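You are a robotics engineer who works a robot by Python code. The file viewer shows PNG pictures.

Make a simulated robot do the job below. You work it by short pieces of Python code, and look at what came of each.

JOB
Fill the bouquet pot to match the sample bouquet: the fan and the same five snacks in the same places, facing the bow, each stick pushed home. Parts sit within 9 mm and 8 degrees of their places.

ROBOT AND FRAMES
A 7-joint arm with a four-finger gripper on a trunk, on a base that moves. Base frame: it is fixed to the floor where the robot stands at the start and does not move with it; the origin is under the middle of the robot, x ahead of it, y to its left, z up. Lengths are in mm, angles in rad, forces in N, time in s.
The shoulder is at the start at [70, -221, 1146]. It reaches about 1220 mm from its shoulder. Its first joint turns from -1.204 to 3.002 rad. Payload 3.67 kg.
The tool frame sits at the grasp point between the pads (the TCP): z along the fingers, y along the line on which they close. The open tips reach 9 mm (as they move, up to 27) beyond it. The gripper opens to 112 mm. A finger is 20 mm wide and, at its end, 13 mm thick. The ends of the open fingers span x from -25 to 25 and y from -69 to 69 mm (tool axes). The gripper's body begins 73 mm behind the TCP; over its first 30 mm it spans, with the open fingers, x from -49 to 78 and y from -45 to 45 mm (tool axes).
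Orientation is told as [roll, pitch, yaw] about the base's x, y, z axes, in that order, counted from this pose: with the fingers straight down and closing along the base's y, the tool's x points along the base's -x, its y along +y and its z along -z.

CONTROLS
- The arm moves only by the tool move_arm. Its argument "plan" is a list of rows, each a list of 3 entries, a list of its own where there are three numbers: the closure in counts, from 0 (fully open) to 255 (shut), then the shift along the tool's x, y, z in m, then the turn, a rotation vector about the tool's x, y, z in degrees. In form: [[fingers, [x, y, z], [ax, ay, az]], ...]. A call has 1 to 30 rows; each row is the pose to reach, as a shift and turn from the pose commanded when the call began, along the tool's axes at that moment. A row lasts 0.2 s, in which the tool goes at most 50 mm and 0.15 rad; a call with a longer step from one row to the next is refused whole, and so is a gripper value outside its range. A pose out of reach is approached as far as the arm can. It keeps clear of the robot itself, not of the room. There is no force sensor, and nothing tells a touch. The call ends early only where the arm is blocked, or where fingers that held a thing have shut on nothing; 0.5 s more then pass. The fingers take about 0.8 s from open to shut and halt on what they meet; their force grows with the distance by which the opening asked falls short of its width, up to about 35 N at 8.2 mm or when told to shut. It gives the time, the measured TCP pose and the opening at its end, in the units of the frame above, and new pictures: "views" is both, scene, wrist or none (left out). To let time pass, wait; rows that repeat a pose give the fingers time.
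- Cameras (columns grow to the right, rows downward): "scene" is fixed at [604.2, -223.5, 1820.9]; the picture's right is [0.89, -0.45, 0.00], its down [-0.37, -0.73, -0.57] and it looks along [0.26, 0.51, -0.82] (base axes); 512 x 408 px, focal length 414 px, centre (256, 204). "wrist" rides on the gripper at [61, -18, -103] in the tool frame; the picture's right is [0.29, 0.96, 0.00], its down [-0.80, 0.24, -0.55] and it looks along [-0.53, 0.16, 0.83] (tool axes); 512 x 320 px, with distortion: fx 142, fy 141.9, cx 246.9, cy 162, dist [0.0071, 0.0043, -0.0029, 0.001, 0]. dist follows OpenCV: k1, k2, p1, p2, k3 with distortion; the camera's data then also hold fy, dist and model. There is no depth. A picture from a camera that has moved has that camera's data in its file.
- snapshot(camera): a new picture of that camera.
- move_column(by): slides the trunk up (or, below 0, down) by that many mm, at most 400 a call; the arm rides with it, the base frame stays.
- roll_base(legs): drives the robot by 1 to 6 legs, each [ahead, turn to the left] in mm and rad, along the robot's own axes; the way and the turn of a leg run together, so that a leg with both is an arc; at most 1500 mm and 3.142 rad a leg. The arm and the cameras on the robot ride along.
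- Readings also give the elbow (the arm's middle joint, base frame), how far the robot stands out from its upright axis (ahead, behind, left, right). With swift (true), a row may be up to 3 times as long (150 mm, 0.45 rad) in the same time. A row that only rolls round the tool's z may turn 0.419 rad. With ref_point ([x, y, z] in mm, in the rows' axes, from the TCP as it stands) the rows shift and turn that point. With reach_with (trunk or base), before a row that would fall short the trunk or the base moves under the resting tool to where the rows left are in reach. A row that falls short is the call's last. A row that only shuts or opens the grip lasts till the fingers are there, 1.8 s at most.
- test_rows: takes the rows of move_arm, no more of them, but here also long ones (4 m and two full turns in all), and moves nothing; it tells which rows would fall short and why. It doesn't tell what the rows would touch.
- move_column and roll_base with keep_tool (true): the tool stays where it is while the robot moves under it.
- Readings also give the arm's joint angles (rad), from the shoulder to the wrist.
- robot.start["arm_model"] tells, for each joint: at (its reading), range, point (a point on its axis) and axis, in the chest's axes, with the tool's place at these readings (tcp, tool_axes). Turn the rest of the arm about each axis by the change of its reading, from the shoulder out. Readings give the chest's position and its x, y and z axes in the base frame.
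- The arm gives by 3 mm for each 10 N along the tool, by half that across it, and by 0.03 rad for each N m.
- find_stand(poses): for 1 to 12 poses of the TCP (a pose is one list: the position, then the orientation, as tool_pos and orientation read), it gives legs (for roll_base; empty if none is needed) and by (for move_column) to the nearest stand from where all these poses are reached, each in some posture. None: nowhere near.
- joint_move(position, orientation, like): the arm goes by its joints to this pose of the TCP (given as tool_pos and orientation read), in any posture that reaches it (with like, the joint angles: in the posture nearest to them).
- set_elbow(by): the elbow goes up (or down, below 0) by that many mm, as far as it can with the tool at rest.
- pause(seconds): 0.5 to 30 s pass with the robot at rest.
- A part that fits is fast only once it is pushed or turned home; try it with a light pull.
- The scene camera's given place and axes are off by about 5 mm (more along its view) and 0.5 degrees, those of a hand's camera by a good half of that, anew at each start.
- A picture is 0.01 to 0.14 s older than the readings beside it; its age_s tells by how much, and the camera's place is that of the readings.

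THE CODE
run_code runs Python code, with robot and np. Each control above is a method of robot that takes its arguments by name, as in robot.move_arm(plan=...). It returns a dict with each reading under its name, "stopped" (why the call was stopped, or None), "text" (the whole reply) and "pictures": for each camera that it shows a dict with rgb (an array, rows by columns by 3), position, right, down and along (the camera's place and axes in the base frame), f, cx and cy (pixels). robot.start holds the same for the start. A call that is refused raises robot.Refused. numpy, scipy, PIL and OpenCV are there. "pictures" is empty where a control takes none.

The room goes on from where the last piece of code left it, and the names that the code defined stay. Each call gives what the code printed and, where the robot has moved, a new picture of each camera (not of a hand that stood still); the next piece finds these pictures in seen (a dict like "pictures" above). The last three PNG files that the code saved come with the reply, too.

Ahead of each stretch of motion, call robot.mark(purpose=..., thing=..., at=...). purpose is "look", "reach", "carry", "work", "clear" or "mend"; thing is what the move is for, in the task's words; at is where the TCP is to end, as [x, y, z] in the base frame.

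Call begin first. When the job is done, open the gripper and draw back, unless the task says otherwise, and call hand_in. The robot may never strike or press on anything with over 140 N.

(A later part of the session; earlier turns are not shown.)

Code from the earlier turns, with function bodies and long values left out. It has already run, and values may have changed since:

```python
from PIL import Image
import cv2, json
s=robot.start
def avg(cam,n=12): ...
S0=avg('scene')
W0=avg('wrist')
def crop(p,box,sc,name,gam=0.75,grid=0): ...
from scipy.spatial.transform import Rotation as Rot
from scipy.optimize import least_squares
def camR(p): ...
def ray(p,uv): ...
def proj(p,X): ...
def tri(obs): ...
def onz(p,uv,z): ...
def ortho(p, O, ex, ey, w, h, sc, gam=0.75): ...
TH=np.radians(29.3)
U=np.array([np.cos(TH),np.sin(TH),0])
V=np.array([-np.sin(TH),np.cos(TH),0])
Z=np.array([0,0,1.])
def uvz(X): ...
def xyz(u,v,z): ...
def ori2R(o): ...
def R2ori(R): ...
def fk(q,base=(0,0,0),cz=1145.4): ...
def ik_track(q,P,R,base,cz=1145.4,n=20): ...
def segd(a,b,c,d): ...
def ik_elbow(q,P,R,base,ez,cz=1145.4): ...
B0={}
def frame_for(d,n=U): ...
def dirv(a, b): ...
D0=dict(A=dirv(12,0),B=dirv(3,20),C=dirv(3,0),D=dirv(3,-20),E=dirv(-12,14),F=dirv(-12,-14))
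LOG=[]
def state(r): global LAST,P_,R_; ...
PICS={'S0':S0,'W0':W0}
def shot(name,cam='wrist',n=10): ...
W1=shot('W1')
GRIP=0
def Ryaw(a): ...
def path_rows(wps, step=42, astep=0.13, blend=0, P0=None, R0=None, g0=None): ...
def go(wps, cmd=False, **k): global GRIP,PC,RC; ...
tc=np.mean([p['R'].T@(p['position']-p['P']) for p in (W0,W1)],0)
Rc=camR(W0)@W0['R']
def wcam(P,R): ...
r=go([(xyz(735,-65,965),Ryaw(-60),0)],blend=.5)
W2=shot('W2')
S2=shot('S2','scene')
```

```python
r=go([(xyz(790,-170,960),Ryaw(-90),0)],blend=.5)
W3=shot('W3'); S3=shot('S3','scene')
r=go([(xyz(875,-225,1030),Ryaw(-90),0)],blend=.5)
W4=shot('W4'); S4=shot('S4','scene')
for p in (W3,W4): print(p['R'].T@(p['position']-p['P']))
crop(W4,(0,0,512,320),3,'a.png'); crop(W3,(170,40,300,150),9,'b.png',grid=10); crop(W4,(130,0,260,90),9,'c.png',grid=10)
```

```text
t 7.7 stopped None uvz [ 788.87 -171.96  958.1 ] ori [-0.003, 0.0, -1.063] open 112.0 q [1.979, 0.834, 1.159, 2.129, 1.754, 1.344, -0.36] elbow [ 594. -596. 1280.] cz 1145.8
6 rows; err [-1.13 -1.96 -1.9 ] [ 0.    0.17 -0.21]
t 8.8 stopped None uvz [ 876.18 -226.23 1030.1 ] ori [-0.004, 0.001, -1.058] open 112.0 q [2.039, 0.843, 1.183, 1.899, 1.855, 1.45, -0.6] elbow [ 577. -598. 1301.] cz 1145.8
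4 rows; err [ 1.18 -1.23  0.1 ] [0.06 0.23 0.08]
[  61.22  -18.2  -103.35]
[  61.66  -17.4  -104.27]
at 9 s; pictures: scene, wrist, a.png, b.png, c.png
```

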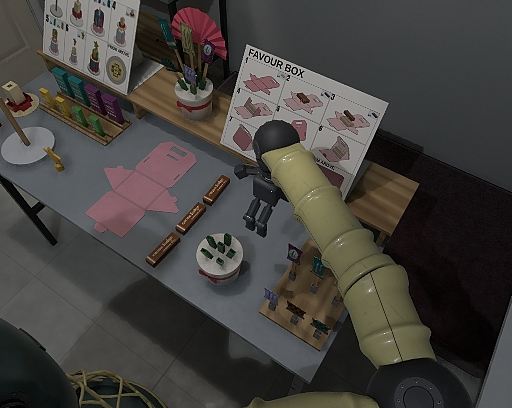

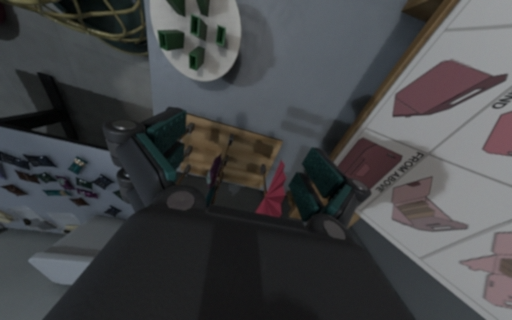

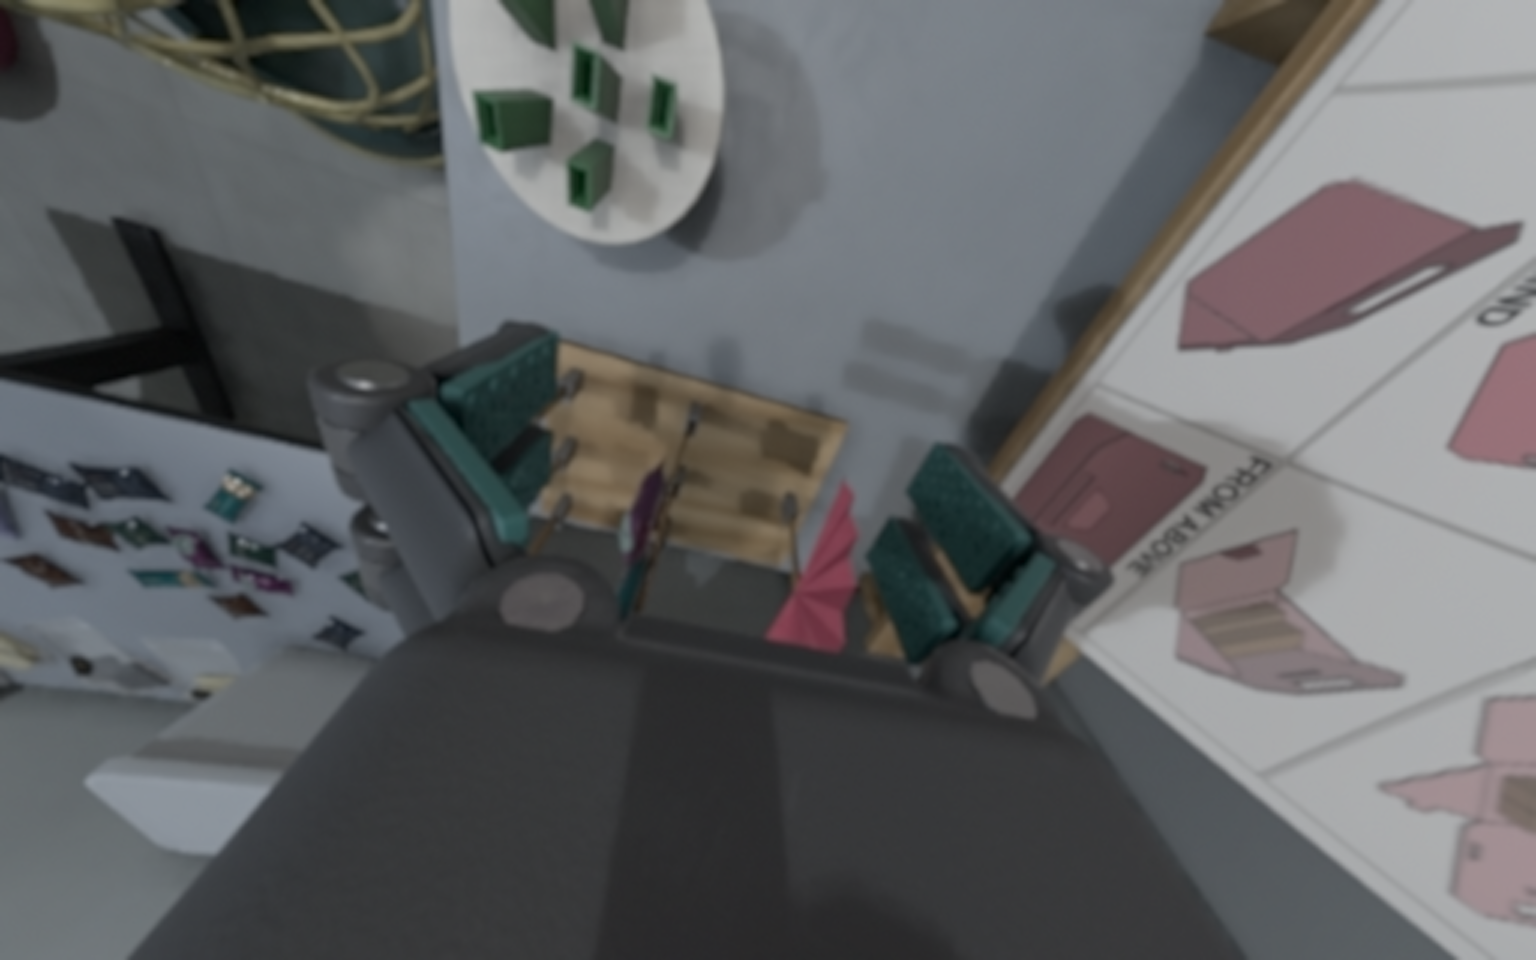

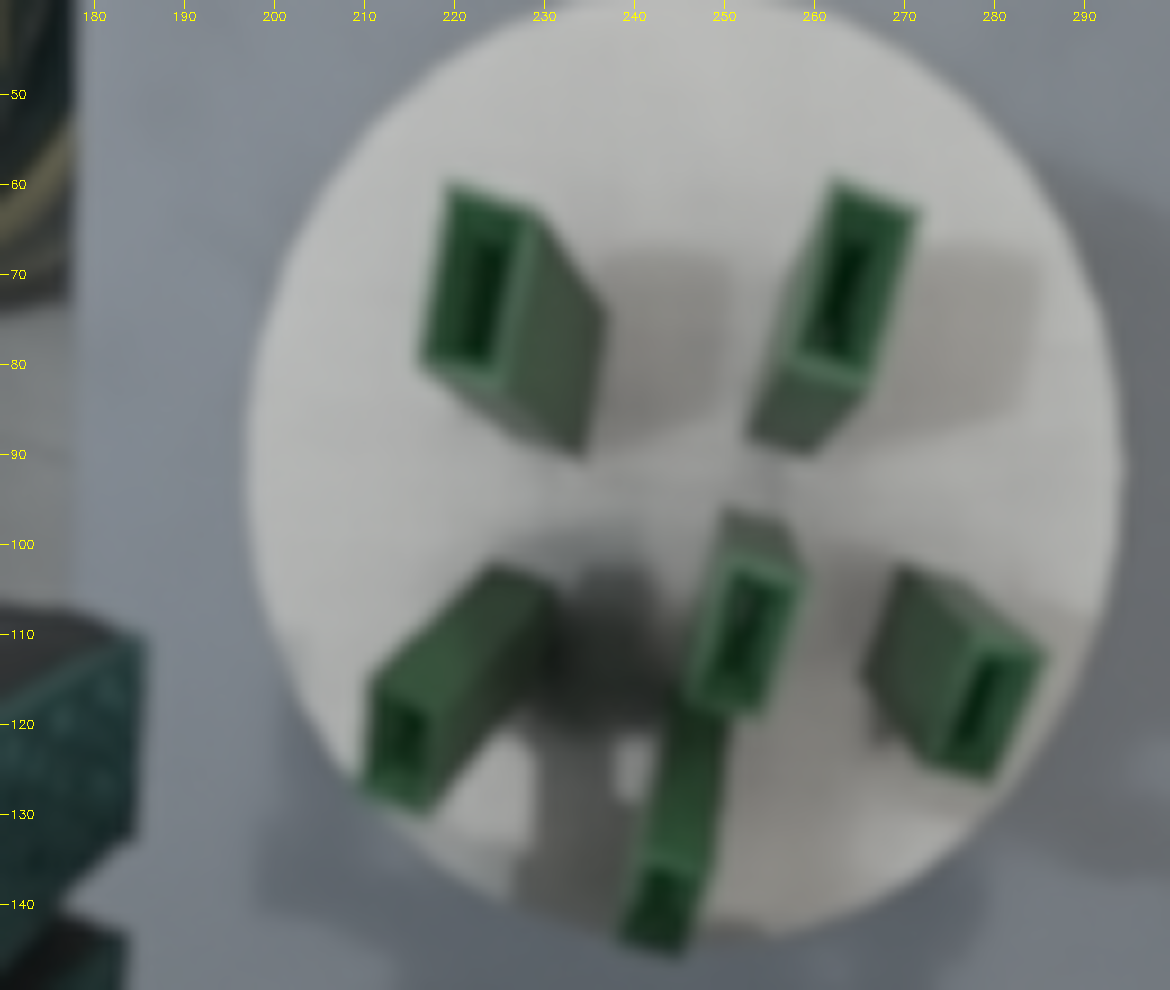

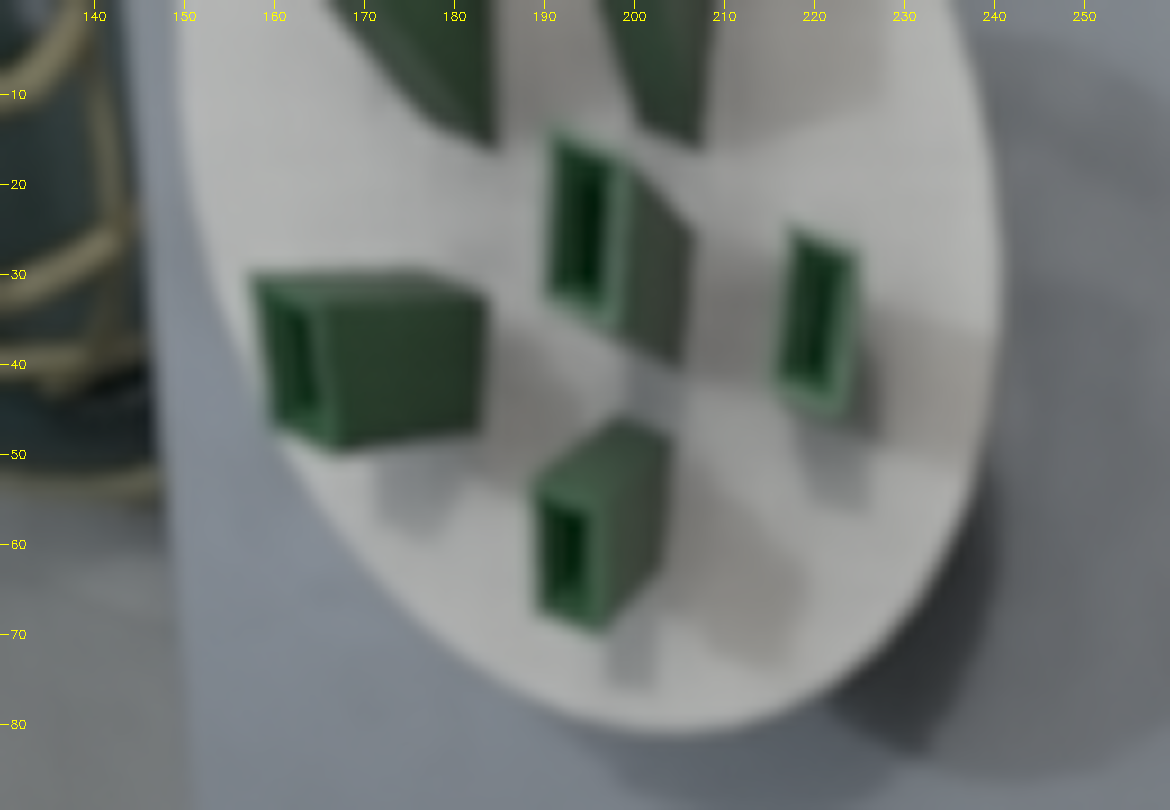

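```python
from scipy.ndimage import map_coordinates, gaussian_filter
Muvz=np.stack([U,V,Z],1)
Ws=[W0,W1,W2,W3,W4]
tc=np.mean([p['R'].T@(p['position']-p['P']) for p in Ws],0); Rc=Rot.from_matrix([camR(p)@p['R'] for p in Ws]).mean().as_matrix()
print(tc,[np.degrees(Rot.from_matrix(camR(p)@p['R']@Rc.T).as_rotvec()) for p in Ws])
class Prm:
    def __init__(s): s.v={}; s.p0={}; s.sd={}
    def add(s,n,v,sd,p0=None):
        v=np.atleast_1d(np.array(v,float)); s.v[n]=v.copy(); s.p0[n]=v.copy() if p0 is None else np.array(p0,float); s.sd[n]=np.ones_like(v)*sd
    def solve(s,fun,names=None,loss='soft_l1',nfev=30):
        names=names or list(s.v); sz=np.cumsum([0]+[len(s.v[n]) for n in names])
        def f(x):
            v=dict(s.v); v.update({n:x[sz[i]:sz[i+1]] for i,n in enumerate(names)})
            return np.concatenate([fun(v)]+[(v[n]-s.p0[n])/s.sd[n] for n in names])
        r=least_squares(f,np.concatenate([s.v[n] for n in names]),loss=loss,f_scale=1.5,max_nfev=nfev,x_scale='jac')
        C=np.sqrt(np.diag(np.linalg.pinv(r.jac.T@r.jac))); s.err={}
        for i,n in enumerate(names): s.v[n]=r.x[sz[i]:sz[i+1]]; s.err[n]=C[sz[i]:sz[i+1]]
        return r
def rv(a): return cv2.Rodrigues(np.radians(np.array(a,float)))[0]
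def toolpose(p):
    if 'Pm' not in p:
        R=Rot.from_matrix([p['R'],camR(p).T@Rc]).mean().as_matrix()
        p['Rm']=R; p['Pm']=(p['P']+p['position']-R@tc)/2
    return p['Pm'],p['Rm']
def cam(n,v=None):
    v=v or M.v; p=PICS[n]; o={k:p[k] for k in('f','fy','dist','f32','rgb') if k in p}; o['cx']=p['cx']-.5; o['cy']=p['cy']-.5
    if 'dist' in p:
        P,R=toolpose(p); d=v.get('d'+n,np.zeros(6)); R=R@rv(d[3:]); P=P+d[:3]
        o['position']=P+R@(tc+v['he'][:3]); A=rv(v['he'][3:])@Rc@R.T
    else:
        o['position']=p['position']+camR(p).T@v['sc'][:3]; A=rv(v['sc'][3:])@camR(p)
    o['right'],o['down'],o['along']=A; return o
M=Prm(); M.add('he',np.zeros(6),[2.5]*3+[.35]*3); M.add('sc',np.zeros(6),[4,4,8,.5,.5,.5])
for i in range(5): M.add('dW%d'%i,np.zeros(6),[.4]*3+[.07]*3)
M.add('pot',[775,-140,878,60],20); M.add('sz',[8,16],5)
for k in B0:
    m=uvz(B0[k]+32*D0[k])+[-8,-6,0]; a=np.degrees(np.arcsin(uvz(D0[k])[:2])); M.add(k,np.r_[m,a,0],[20,20,20,10,10,10])
def sock(k,v=None):
    v=v or M.v; x=v[k]; m=Muvz@x[:3]; d=dirv(x[3],x[4]); n=U-(U@d)*d; n/=np.linalg.norm(n); n=rv(d*x[5])@n; return m,n,np.cross(d,n),d
SG=np.array([(-1,1),(1,1),(1,-1),(-1,-1)])
def sockpts(k,v=None,sz=None):
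    v=v or M.v; m,n,w,d=sock(k,v); sz=v['sz'] if sz is None else sz
    top=m+SG[:,:1]*n*sz[0]/2+SG[:,1:]*w*sz[1]/2
    return np.vstack([top,top-((top[:,2]-v['pot'][2])/d[2])[:,None]*d])
pk={'W3':((170,40),9,dict(E={0:(445,179),1:(537,208),2:(503,398),3:(417,368),5:(608,310),6:(585,462),7:(515,436)},B={0:(832,173),1:(923,208),2:(866,396),3:(785,366),7:(745,437),6:(810,458)},C={0:(728,548),1:(806,572),2:(762,720),3:(686,698),4:(725,507),5:(785,527)},A={0:(975,630),1:(1047,655),2:(993,786),3:(922,764),4:(900,562),7:(860,680)},F={0:(370,682),1:(440,703),2:(428,818),3:(358,797),4:(495,560),5:(555,580)},D={0:(643,850),1:(712,868),2:(683,960),3:(615,940)})),
'W4':((130,0),9,dict(C={0:(551,130),1:(626,160),2:(612,333),3:(545,305),5:(695,228),6:(683,370)},A={0:(790,222),1:(860,250),2:(840,420),3:(774,395)},F={0:(247,271),1:(315,293),2:(338,455),3:(273,430),5:(488,295),6:(482,432),4:(420,268)},D={0:(533,480),1:(605,503),2:(603,636),3:(535,612),4:(620,417),5:(675,438),6:(668,562)},E={6:(498,154),7:(428,120)},B={6:(704,154),7:(637,124)})),
'S0':((188,225),16,dict(A={1:(612,125),2:(695,170),0:(578,160)},B={1:(325,165),0:(287,205),7:(440,385)},C={1:(500,258),2:(585,305),7:(565,462)},D={1:(692,372),2:(770,437),4:(607,487),7:(690,543)},E={1:(232,365),0:(198,410),7:(372,550),6:(408,505)},F={1:(490,515),2:(575,575),7:(540,655)}))}
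def fpk(v):
    out=[]
    for n,(o,sc,d) in pk.items():
        c=cam(n,v)
        for k,pp in d.items():
            out.append((proj(c,sockpts(k,v)[list(pp)])-(np.array(list(pp.values()))/sc+o-.5)).ravel()/.5)
    return np.concatenate(out)
r=M.solve(fpk); print(np.std(fpk(M.v))*.5)
for n in M.v: print(n,M.v[n],M.err[n])
ED=[(0,1),(1,2),(2,3),(3,0),(4,5),(5,6),(6,7),(7,4),(0,4),(1,5),(2,6),(3,7)]
def lid(v=None,n=60):
    v=v or M.v; t=np.linspace(0,2*np.pi,n+1); x=v['pot']; return Muvz@x[:3]+x[3]*(np.cos(t)[:,None]*U+np.sin(t)[:,None]*V)
def overlay(n,lines,box=None,sc=None,size=640,gam=.7,pad=6):
    c=cam(n); uv=[proj(c,l) for l in lines]
    if box is None:
        a=np.vstack(uv); ctr=(a.min(0)+a.max(0))/2; h=(a.max(0)-a.min(0)).max()/2+pad; box=(ctr[0]-h,ctr[1]-h,ctr[0]+h,ctr[1]+h)
    sc=sc or size/(box[3]-box[1])
    A=np.array([[1/sc,0,box[0]],[0,1/sc,box[1]]])
    img=cv2.warpAffine(np.float32(c['f32']),A,(int(round((box[2]-box[0])*sc)),int(round((box[3]-box[1])*sc))),flags=cv2.INTER_CUBIC|cv2.WARP_INVERSE_MAP)
    img=(255*np.clip(img/255,0,1)**gam).astype(np.uint8)
    for l in uv: cv2.polylines(img,[np.int32((l-box[:2])*sc*16)],False,(255,255,0),1,cv2.LINE_AA,4)
    cv2.putText(img,n,(4,14),0,.5,(255,255,255)); return img
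def potlines(): return [sockpts(k)[list(e)] for k in 'ABCDEF' for e in ED]+[lid()]
def tile(ims,nc,name):
    while len(ims)%nc: ims=ims+[np.zeros_like(ims[0])]
    Image.fromarray(np.vstack([np.hstack(ims[i:i+nc]) for i in range(0,len(ims),nc)])).save(name)
tile([overlay(n,potlines()) for n in ['S0','W0','W1','W2','W3','W4']],3,'a.png')
```

```text
[  61.55  -18.22 -103.83] [array([ 0.02, -0.08, -0.01]), array([ 0.07, -0.04,  0.01]), array([ 0.05,  0.17, -0.17]), array([-0.05, -0.11,  0.14]), array([-0.09,  0.06,  0.03])]
code9:5: RuntimeWarning: invalid value encountered in sqrt
  a,b=np.radians([a,b]); return np.sin(a)*U+np.sin(b)*V+np.sqrt(1-np.sin(a)**2-np.sin(b)**2)*Z
0.24970241628682785
he [ 1.02  0.1  -0.47 -0.09  0.08  0.27] [2.45 2.34 2.36 0.29 0.32 0.24]
sc [ 0.58  1.24  0.2   0.48 -0.2   0.22] [3.69 3.87 6.77 0.25 0.24 0.4 ]
dW0 [ 0.  0. -0.  0. -0.  0.] [0.4  0.4  0.4  0.07 0.07 0.07]
dW1 [-0. -0. -0.  0.  0. -0.] [0.4  0.4  0.4  0.07 0.07 0.07]
dW2 [ 0.  0.  0. -0.  0.  0.] [0.4  0.4  0.4  0.07 0.07 0.07]
dW3 [ 0.07  0.19 -0.06 -0.    0.01  0.  ] [0.39 0.39 0.39 0.07 0.07 0.07]
dW4 [-0.08 -0.16  0.08  0.01 -0.01 -0.01] [0.39 0.39 0.39 0.07 0.07 0.07]
pot [ 775.   -140.    872.55   60.  ] [20.   20.    2.84 20.  ]
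sz [ 9.36 16.82] [0.16 0.18]
A [ 817.54 -143.92  907.52    6.99    0.46    1.83] [2.54 2.63 2.66 0.98 0.84 1.15]
B [ 786.87 -108.47  908.23   -0.71   16.2     0.3 ] [2.51 2.6  3.19 0.75 0.97 1.28]
C [ 787.27 -144.2   907.36   -0.27    0.47    1.13] [2.51 2.62 2.71 0.7  0.65 1.03]
D [ 787.72 -179.84  906.69   -0.43  -17.03    0.61] [2.54 2.64 2.67 0.8  0.84 1.24]
E [ 750.4  -119.65  908.19  -11.64   12.66    1.  ] [2.5  2.6  3.01 0.93 0.72 1.12]
F [ 750.72 -169.24  907.47  -11.56  -13.12    2.12] [2.51 2.63 2.74 0.82 0.66 1.09]
at 9 s; pictures: a.png
```

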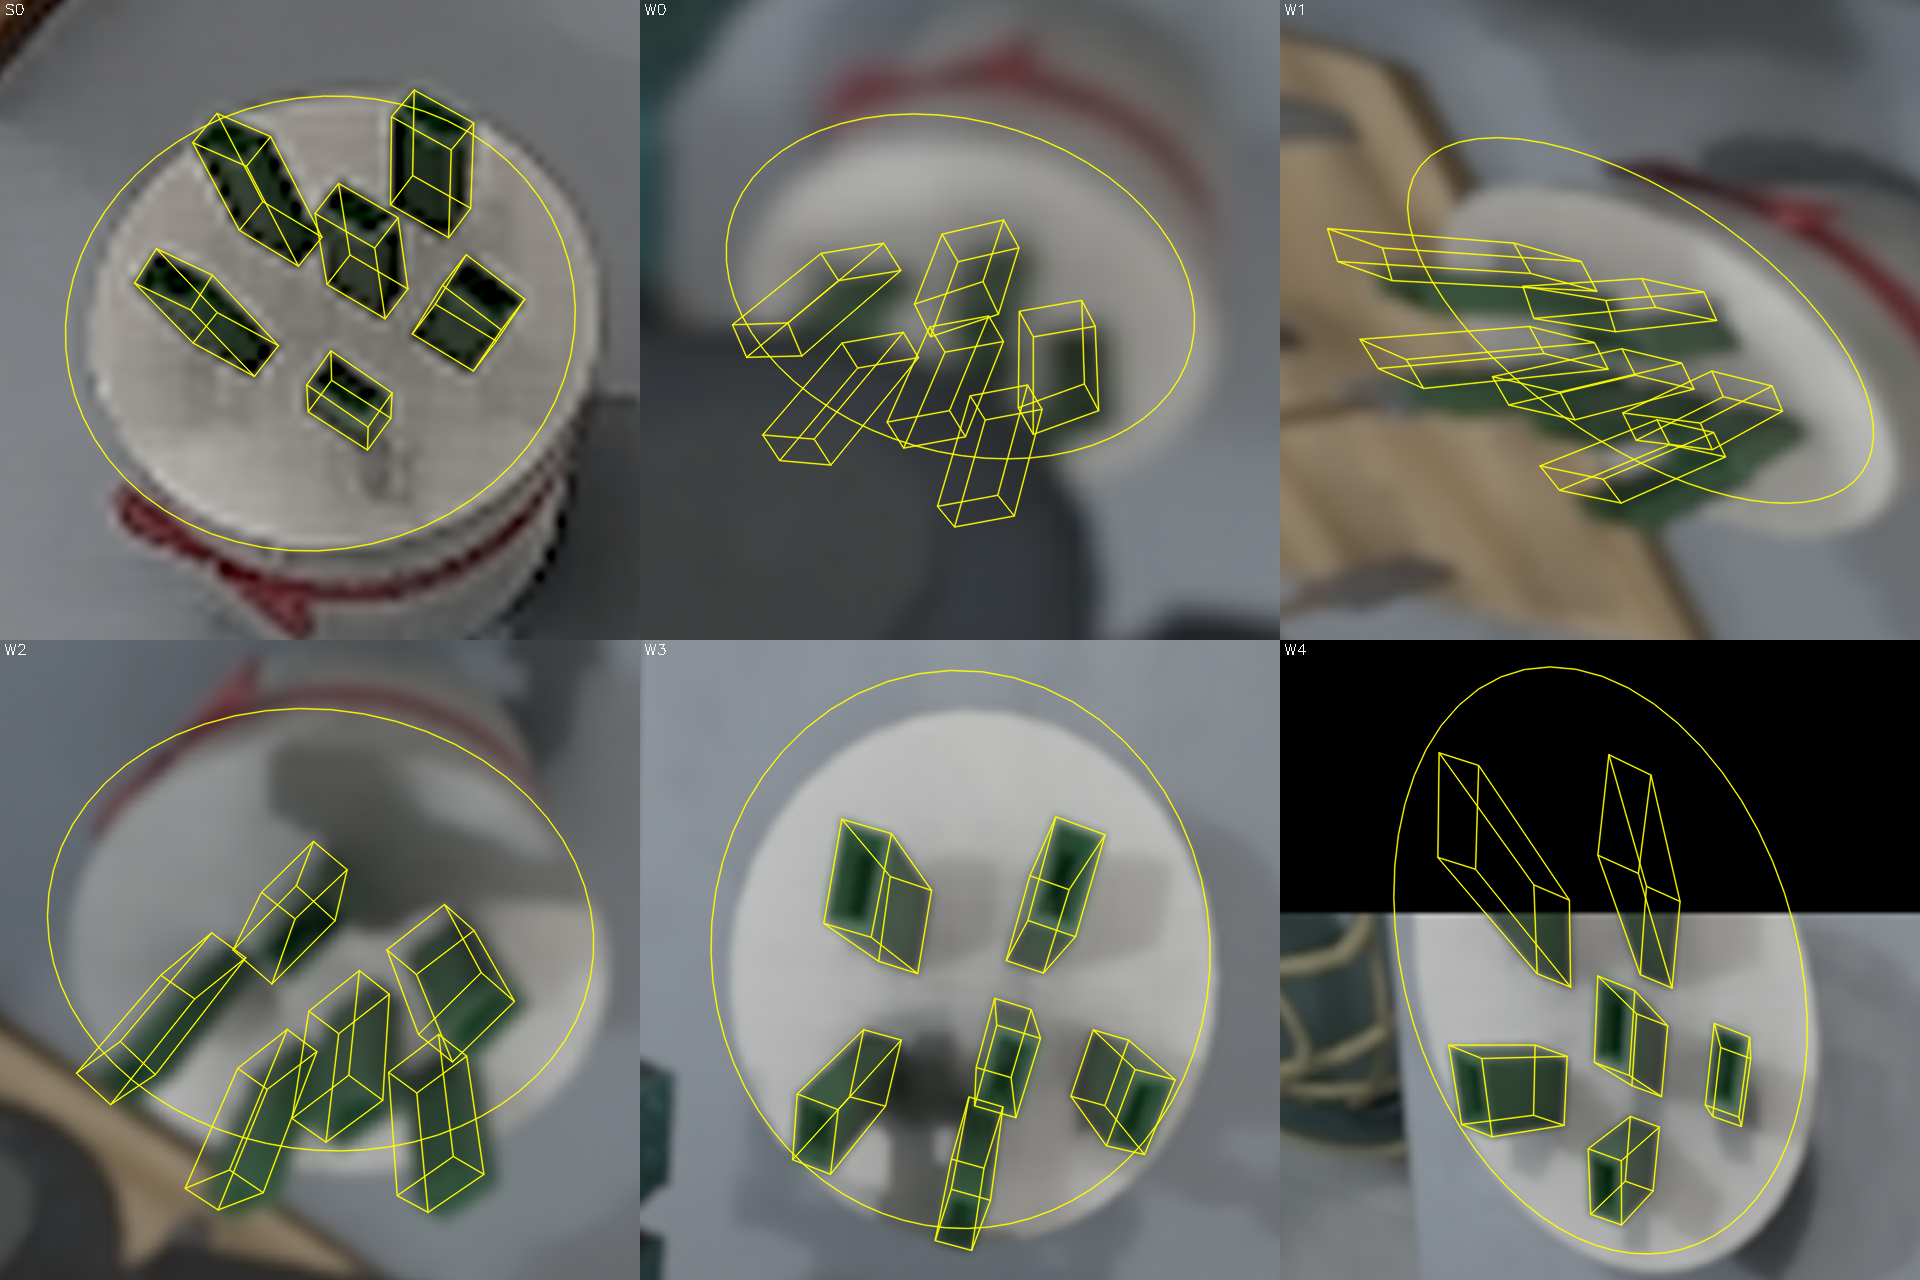

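```python
pk['W2']=((180,110),9,dict(B={1:(698,578),4:(620,475),7:(558,528)},F={4:(357,510),3:(205,668)},A={2:(600,830),1:(665,783)},C={2:(487,747)},E={2:(425,552)}))
M.v['pot'][:2]=[779,-144]; M.v['pot'][3]=57.5
r=M.solve(fpk)
gm=np.zeros((320,512),np.uint8)
cv2.fillPoly(gm,[np.int32(np.array([(130,960),(400,635),(345,520),(305,370),(430,360),(505,318),(560,330),(556,480),(530,550),(590,565),(625,615),(915,665),(865,555),(895,512),(910,512),(905,490),(945,440),(1040,530),(1110,555),(1115,590),(1050,690),(1090,745),(1250,960)])/3)],1)
gm=cv2.dilate(gm,np.ones((5,5),np.uint8))
def samp(img,uv): return map_coordinates(img,[uv[...,1],uv[...,0]],order=3,mode='nearest')
def findedge(img,pts,nrm,rng=2.,sign=1):
    t=np.arange(-rng-1,rng+1.01,.1); prof=samp(img,pts[:,None]+t[None,:,None]*nrm[:,None])
    g=sign*gaussian_filter(np.gradient(prof,.1,axis=1),(0,4))[:,10:-10]; tt=t[10:-10]
    if sign==0: g=np.abs(gaussian_filter(np.gradient(prof,.1,axis=1),(0,4))[:,10:-10])
    i=g.argmax(1); ok=(i>0)&(i<len(tt)-1)
    return tt[i],g.max(1)*ok
def valid(n,q,mask=None):
    h,w=PICS[n]['rgb'].shape[:2]
    if not(3<q[0]<w-4 and 3<q[1]<h-4): return False
    m=PICS[n].get('mask',gm if n[0]=='W' else None)
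    return m is None or not m[int(round(q[1])),int(round(q[0]))]
def potobs(n,rng=1.5,keys='ABCDEF'):
    c=cam(n); img=np.float32(c['f32']); im=(img[...,0]+img[...,2])/2
    pr={k:proj(c,sockpts(k)) for k in 'ABCDEF'}; hull={k:cv2.convexHull(np.float32(pr[k]),returnPoints=False).ravel() for k in pr}
    L=proj(c,lid(n=90)); dist=lambda poly,q: cv2.pointPolygonTest(np.float32(poly),(float(q[0]),float(q[1])),True)
    mg=2.5 if n[0]=='W' else 1.2; cg=1.3 if n[0]=='W' else .7
    cand=[]
    for k in keys:
        h=hull[k]; ctr=pr[k].mean(0)
        for i,j in zip(h,np.roll(h,-1)):
            a,b=pr[k][i],pr[k][j]; l=np.linalg.norm(b-a)
            if l<2*cg: continue
            nr=np.array([b[1]-a[1],a[0]-b[0]])/l; nr*=np.sign(nr@(a-ctr))
            for t in np.linspace(cg/l,1-cg/l,max(1,int((l-2*cg)/1.5)+1)):
                q=a+(b-a)*t
                if valid(n,q) and all(dist(pr[o][hull[o]],q)<-mg for o in pr if o!=k) and abs(dist(L,q))>mg*.7:
                    ki='ABCDEF'.index(k)*8; cand.append((ki+i,ki+j,t,*q,*nr))
    for i in range(90):
        a,b=L[i],L[i+1]; q=a; tg=L[i+1]-L[(i-1)%90]; nr=np.array([tg[1],-tg[0]]); nr/=np.linalg.norm(nr); nr*=-np.sign(nr@(a-L.mean(0)))
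        X=lid(n=90)[i]; far=(X-Muvz@M.v['pot'][:3])[:2]@(c['position']-X)[:2]<0
        if far and valid(n,q) and all(dist(pr[o][hull[o]],q)<-mg for o in pr): cand.append((48+i,48+i,0,*q,*nr))
    cand=np.array(cand)
    if not len(cand): return np.zeros((0,7))
    t,g=findedge(im,cand[:,3:5],cand[:,5:7],rng); cand[:,3:5]+=t[:,None]*cand[:,5:7]
    return cand[g>6]
def allpts(v): return np.vstack([sockpts(k,v) for k in 'ABCDEF']+[lid(v,90)])
def fedge(v,split=False):
    X=allpts(v); out={}
    for n,o in OBS.items():
        uv=proj(cam(n,v),X); i=o[:,0].astype(int); j=o[:,1].astype(int); t=o[:,2:3]
        out[n]=((uv[i]*(1-t)+uv[j]*t-o[:,3:5])*o[:,5:7]).sum(1)+v['bias'][int(n[0]=='S')]
    return out if split else np.concatenate(list(out.values()))/.25
M.add('bias',[0,0],.2)
for it in range(4):
    OBS={n:potobs(n,2 if it<2 else 1.2) for n in ['S0','W0','W1','W2','W3','W4']}
    r=M.solve(lambda v:np.r_[fedge(v),fpk(v)*.3],nfev=10)
print({n:(len(e),round(e.std(),2)) for n,e in fedge(M.v,True).items()})
for n in M.v: print(n,M.v[n],M.err[n])
tile([overlay(n,potlines()) for n in ['S0','W0','W1','W2','W3','W4']],3,'a.png')
```

```text
{'S0': (136, np.float64(0.12)), 'W0': (27, np.float64(0.12)), 'W1': (107, np.float64(0.17)), 'W2': (146, np.float64(0.2)), 'W3': (285, np.float64(0.16)), 'W4': (219, np.float64(0.16))}
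he [ 5.35  0.37 -1.12 -0.38  0.12  0.04] [1.23 1.1  2.4  0.09 0.12 0.13]
sc [-2.54  4.34  0.89  0.12 -0.14  0.37] [3.24 3.88 3.22 0.21 0.19 0.21]
dW0 [ 0.07  0.05  0.1   0.   -0.03 -0.01] [0.39 0.37 0.39 0.07 0.06 0.06]
dW1 [-0.07 -0.05 -0.02  0.02  0.03 -0.01] [0.4  0.39 0.39 0.06 0.07 0.06]
dW2 [-0.   -0.19 -0.27  0.01 -0.    0.01] [0.34 0.33 0.34 0.06 0.07 0.06]
dW3 [-0.01  0.71  0.33 -0.    0.06  0.07] [0.29 0.41 0.32 0.06 0.08 0.07]
dW4 [ 0.05 -0.3  -0.1  -0.03 -0.04 -0.04] [0.34 0.4  0.33 0.06 0.07 0.06]
pot [ 779.81 -138.58  872.27   59.64] [1.01 1.12 2.5  0.16]
sz [ 9.57 16.92] [0.11 0.1 ]
A [ 818.42 -138.67  907.9     7.84    0.05    1.07] [1.09 1.21 2.48 0.25 0.24 0.65]
B [ 787.62 -102.9   907.28   -0.25   16.84    0.21] [1.07 1.14 2.49 0.22 0.31 0.47]
C [ 787.74 -138.99  907.95   -0.19   -0.76   -0.22] [1.03 1.13 2.48 0.19 0.26 0.58]
D [ 788.02 -174.41  907.19   -0.27  -17.06    0.85] [1.02 1.13 2.48 0.21 0.32 0.53]
E [ 750.54 -113.89  906.39  -12.78   13.71    0.45] [0.99 1.05 2.48 0.23 0.26 0.52]
F [ 750.76 -163.86  907.3   -12.19  -13.67    0.99] [0.96 1.04 2.47 0.22 0.23 0.45]
bias [-0.16 -0.02] [0.04 0.04]
at 9 s; pictures: a.png
```

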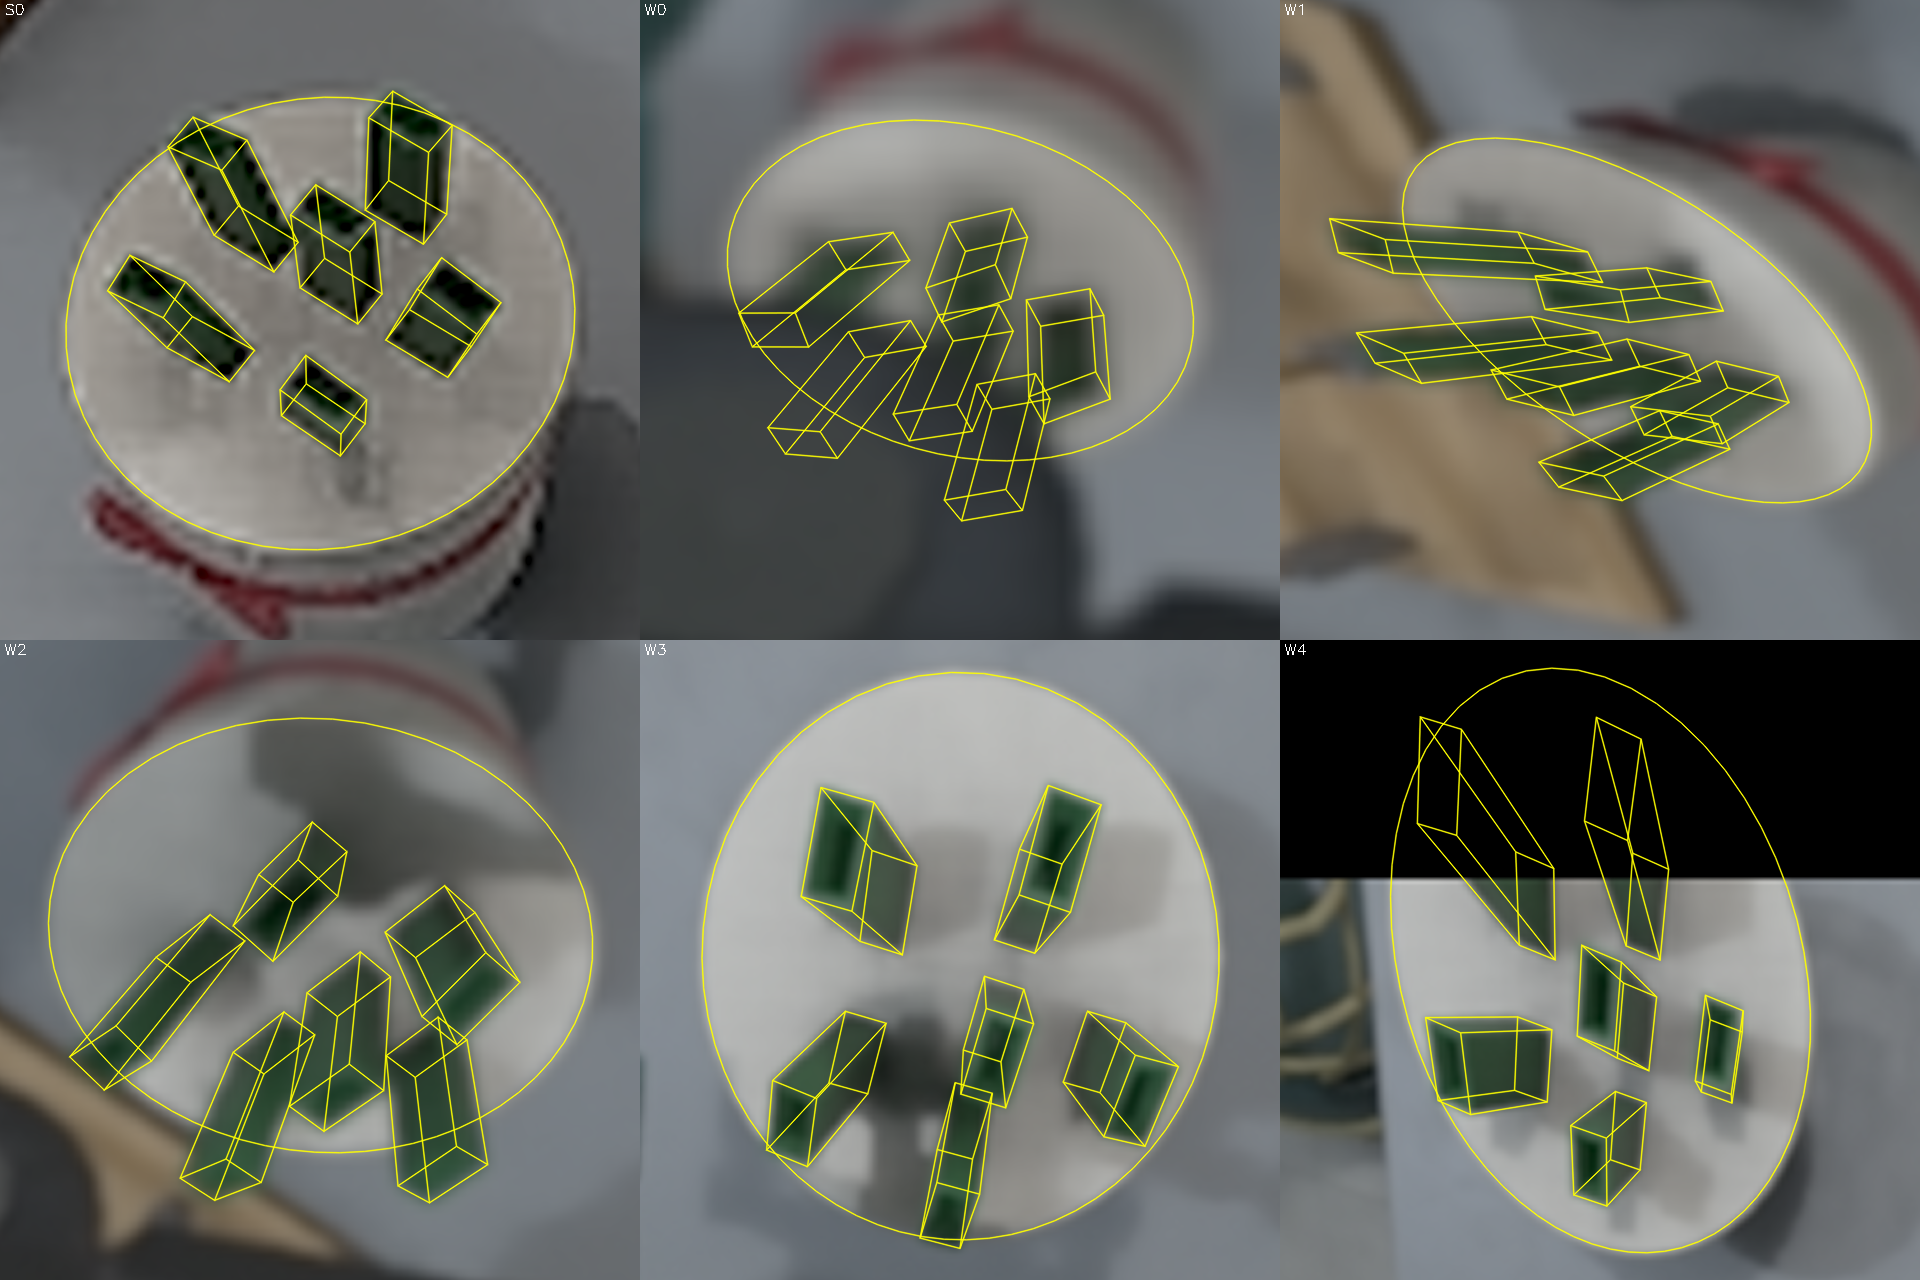

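```python
crop(W4,(175,105,305,225),9,'a.png',grid=10); crop(W1,(0,65,80,180),9,'b.png',grid=10); crop(W3,(170,130,310,225),9,'c.png',grid=10)
```

```text
at 9 s; pictures: a.png, b.png, c.png
```

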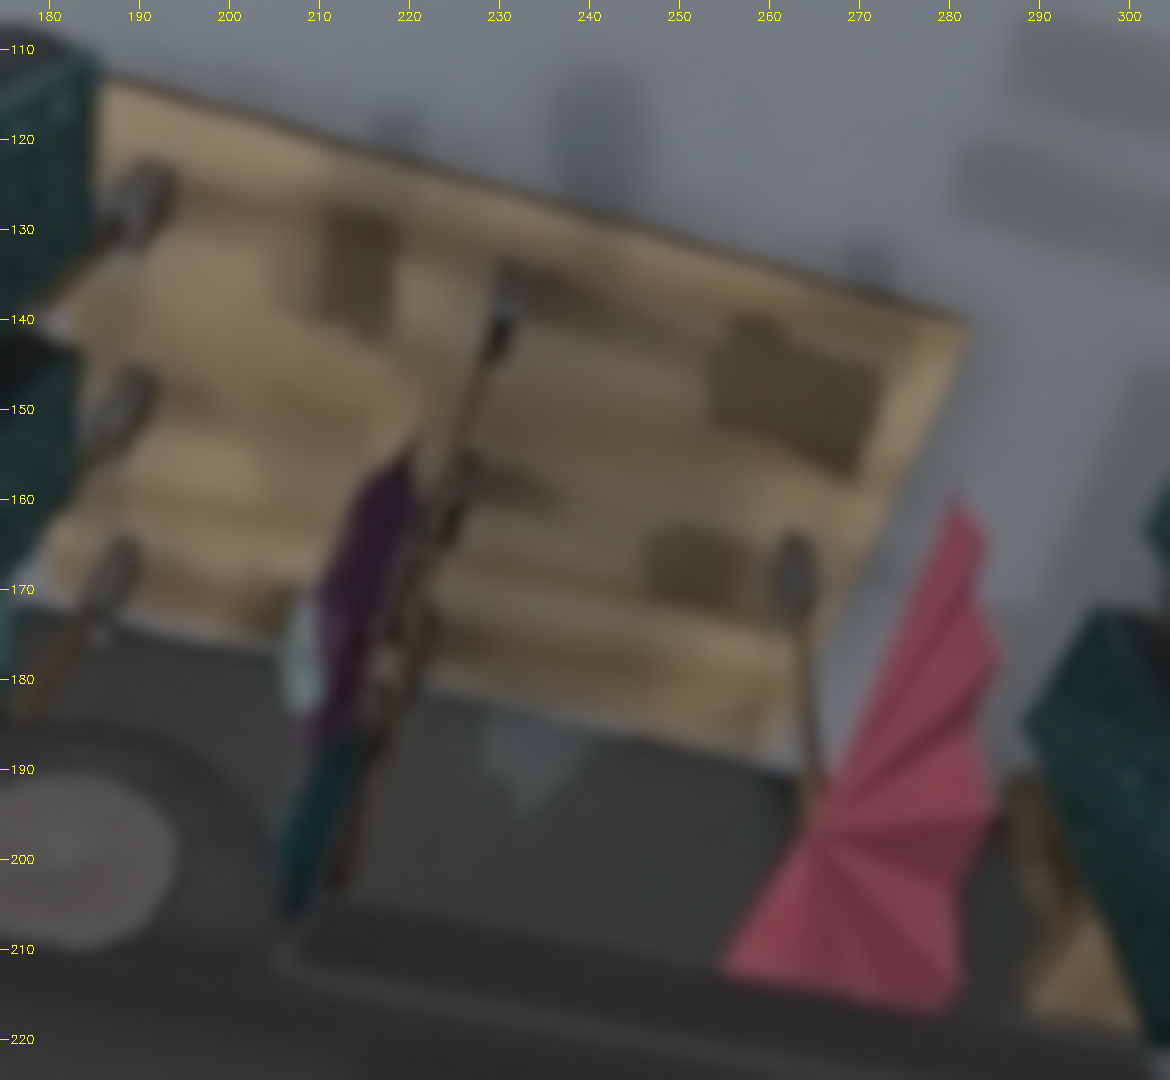

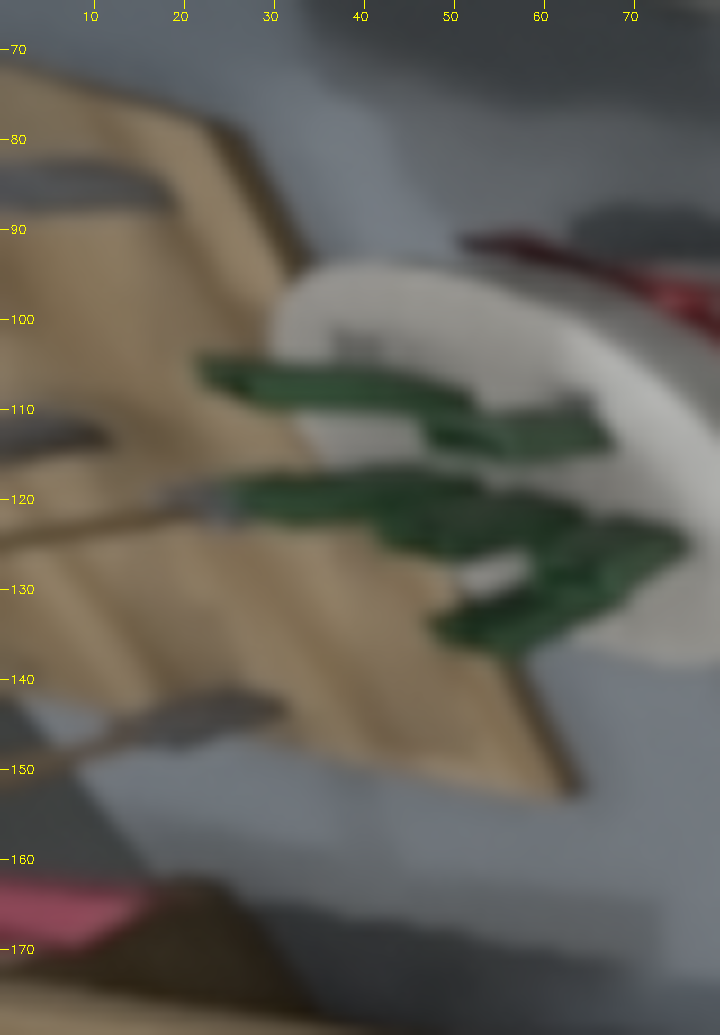

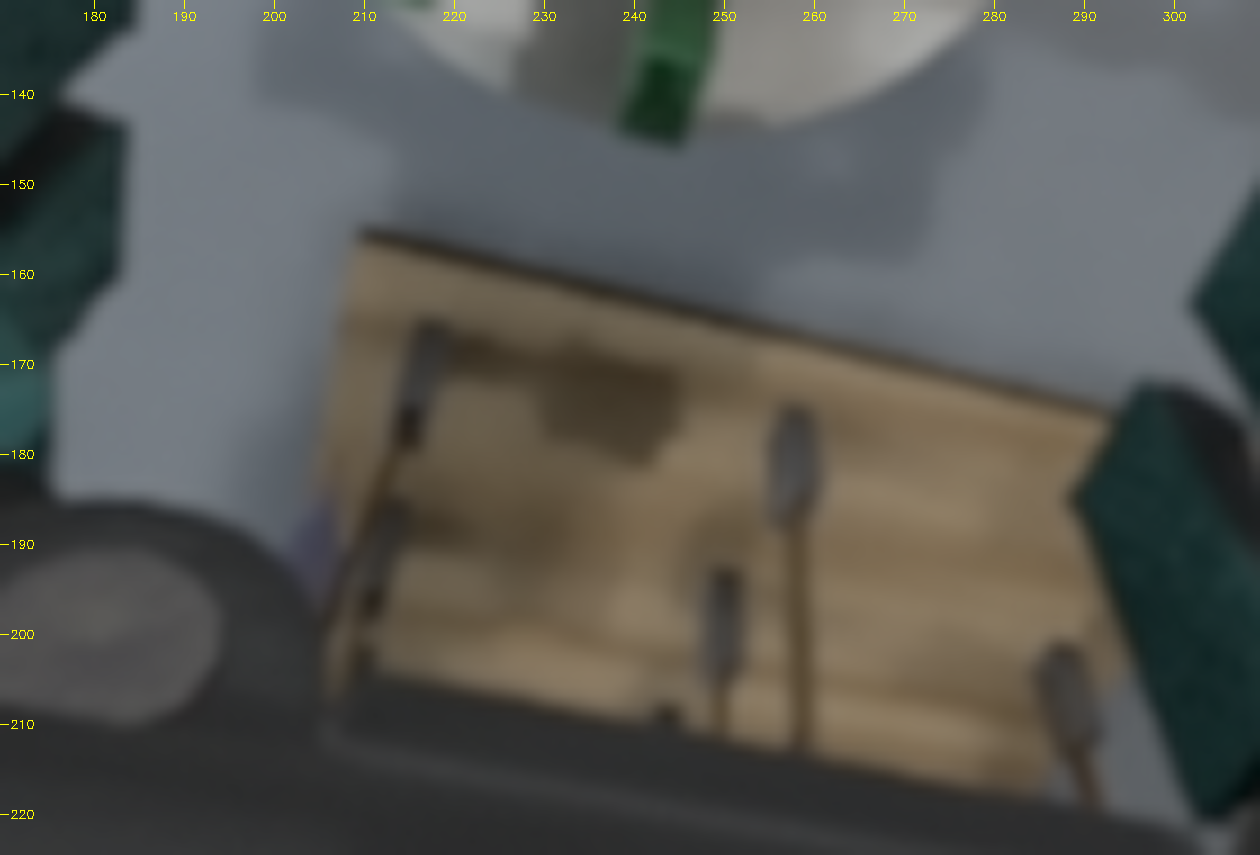

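```python
def px(o,sc,p): return np.array(p)/sc+o-.5
cS=cam('S0'); c4=cam('W4'); c3=cam('W3'); c1=cam('W1')
s_=lambda p:(cS,px((250,200),7,p)); w4=lambda p:(c4,px((175,105),9,p)); w3=lambda p:(c3,px((170,130),9,p)); w1=lambda p:(c1,px((0,65),9,p))
for n,o in dict(c1=[s_((66,777)),w3((358,240)),w1((205,123))],c4=[s_((413,268)),w4((970,325)),w1((566,798))],hub=[s_((630,268)),w4((812,835))],fl=[s_((376,160)),w4((955,492))],fr=[s_((871,428)),w4((716,968))]).items():
    X,e=tri(o); print(n,uvz(X),e)
# pads in tool frame
ct={k:c4[k] for k in ('f','fy','cx','cy','dist')}; ct['position']=tc+M.v['he'][:3]; ct['right'],ct['down'],ct['along']=rv(M.v['he'][3:])@Rc
ct['f32']=np.mean([p['f32'] for p in Ws],0)
ims=[]
for y in (-56,56):
    o=ortho(ct,(0,y,0),(1,0,0),(0,0,-1),(-45,45),(-25,60),8,.55).copy()
    for x in (-25,-5,5,25): cv2.line(o,(int((x+45)*8),0),(int((x+45)*8),700),(255,255,0))
    for z in (-30,-20,-10,0,9): cv2.line(o,(0,int((z+60)*8)),(800,int((z+60)*8)),(255,0,0))
    ims.append(o)
tile(ims,2,'a.png')
crop(S4,(225,140,305,245),9,'b.png'); crop(S2,(125,170,205,275),9,'c.png')
```

```text
c1 [ 736.56 -290.4   784.17] [array([-0.17,  0.32]), array([-0.11,  0.06]), array([0.27, 0.47])]
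c4 [ 995.72 -288.88  783.65] [array([-0.29,  0.34]), array([-0.33,  0.36]), array([0.37, 0.46])]
hub [ 967.06 -378.84  913.23] [array([-0.17,  0.19]), array([0.24, 0.18])]
fl [ 960.7  -278.65  906.84] [array([ 0.1 , -0.16]), array([-0.21, -0.16])]
fr [ 976.58 -477.22  879.36] [array([-0.29,  0.35]), array([0.33, 0.27])]
Traceback (most recent call last):
  File "code17", line 12, in <module>
    o=ortho(ct,(0,y,0),(1,0,0),(0,0,-1),(-45,45),(-25,60),8,.55).copy()
      ~~~~~^^^^^^^^^^^^^^^^^^^^^^^^^^^^^^^^^^^^^^^^^^^^^^^^^^^^^
  File "code4", line 7, in ortho
    img=np.asarray(p.get('f32',p['rgb']),np.float32)
                               ~^^^^^^^
KeyError: 'rgb'
at 9 s; pictures: none, as the robot has not moved
```

```python
ct['rgb']=None
ims=[]
for y in (-56,56):
    o=ortho(ct,(0,y,0),(1,0,0),(0,0,-1),(-45,45),(-25,60),8,.55).copy()
    for x in (-25,-5,5,25): cv2.line(o,(int((x+45)*8),0),(int((x+45)*8),700),(255,255,0))
    for z in (-30,-20,-10,0,9): cv2.line(o,(0,int((z+60)*8)),(800,int((z+60)*8)),(255,0,0))
    ims.append(o)
tile(ims,2,'a.png')
crop(S4,(225,140,305,245),9,'b.png'); crop(S2,(125,170,205,275),9,'c.png')
```

```text
at 9 s; pictures: a.png, b.png, c.png
```

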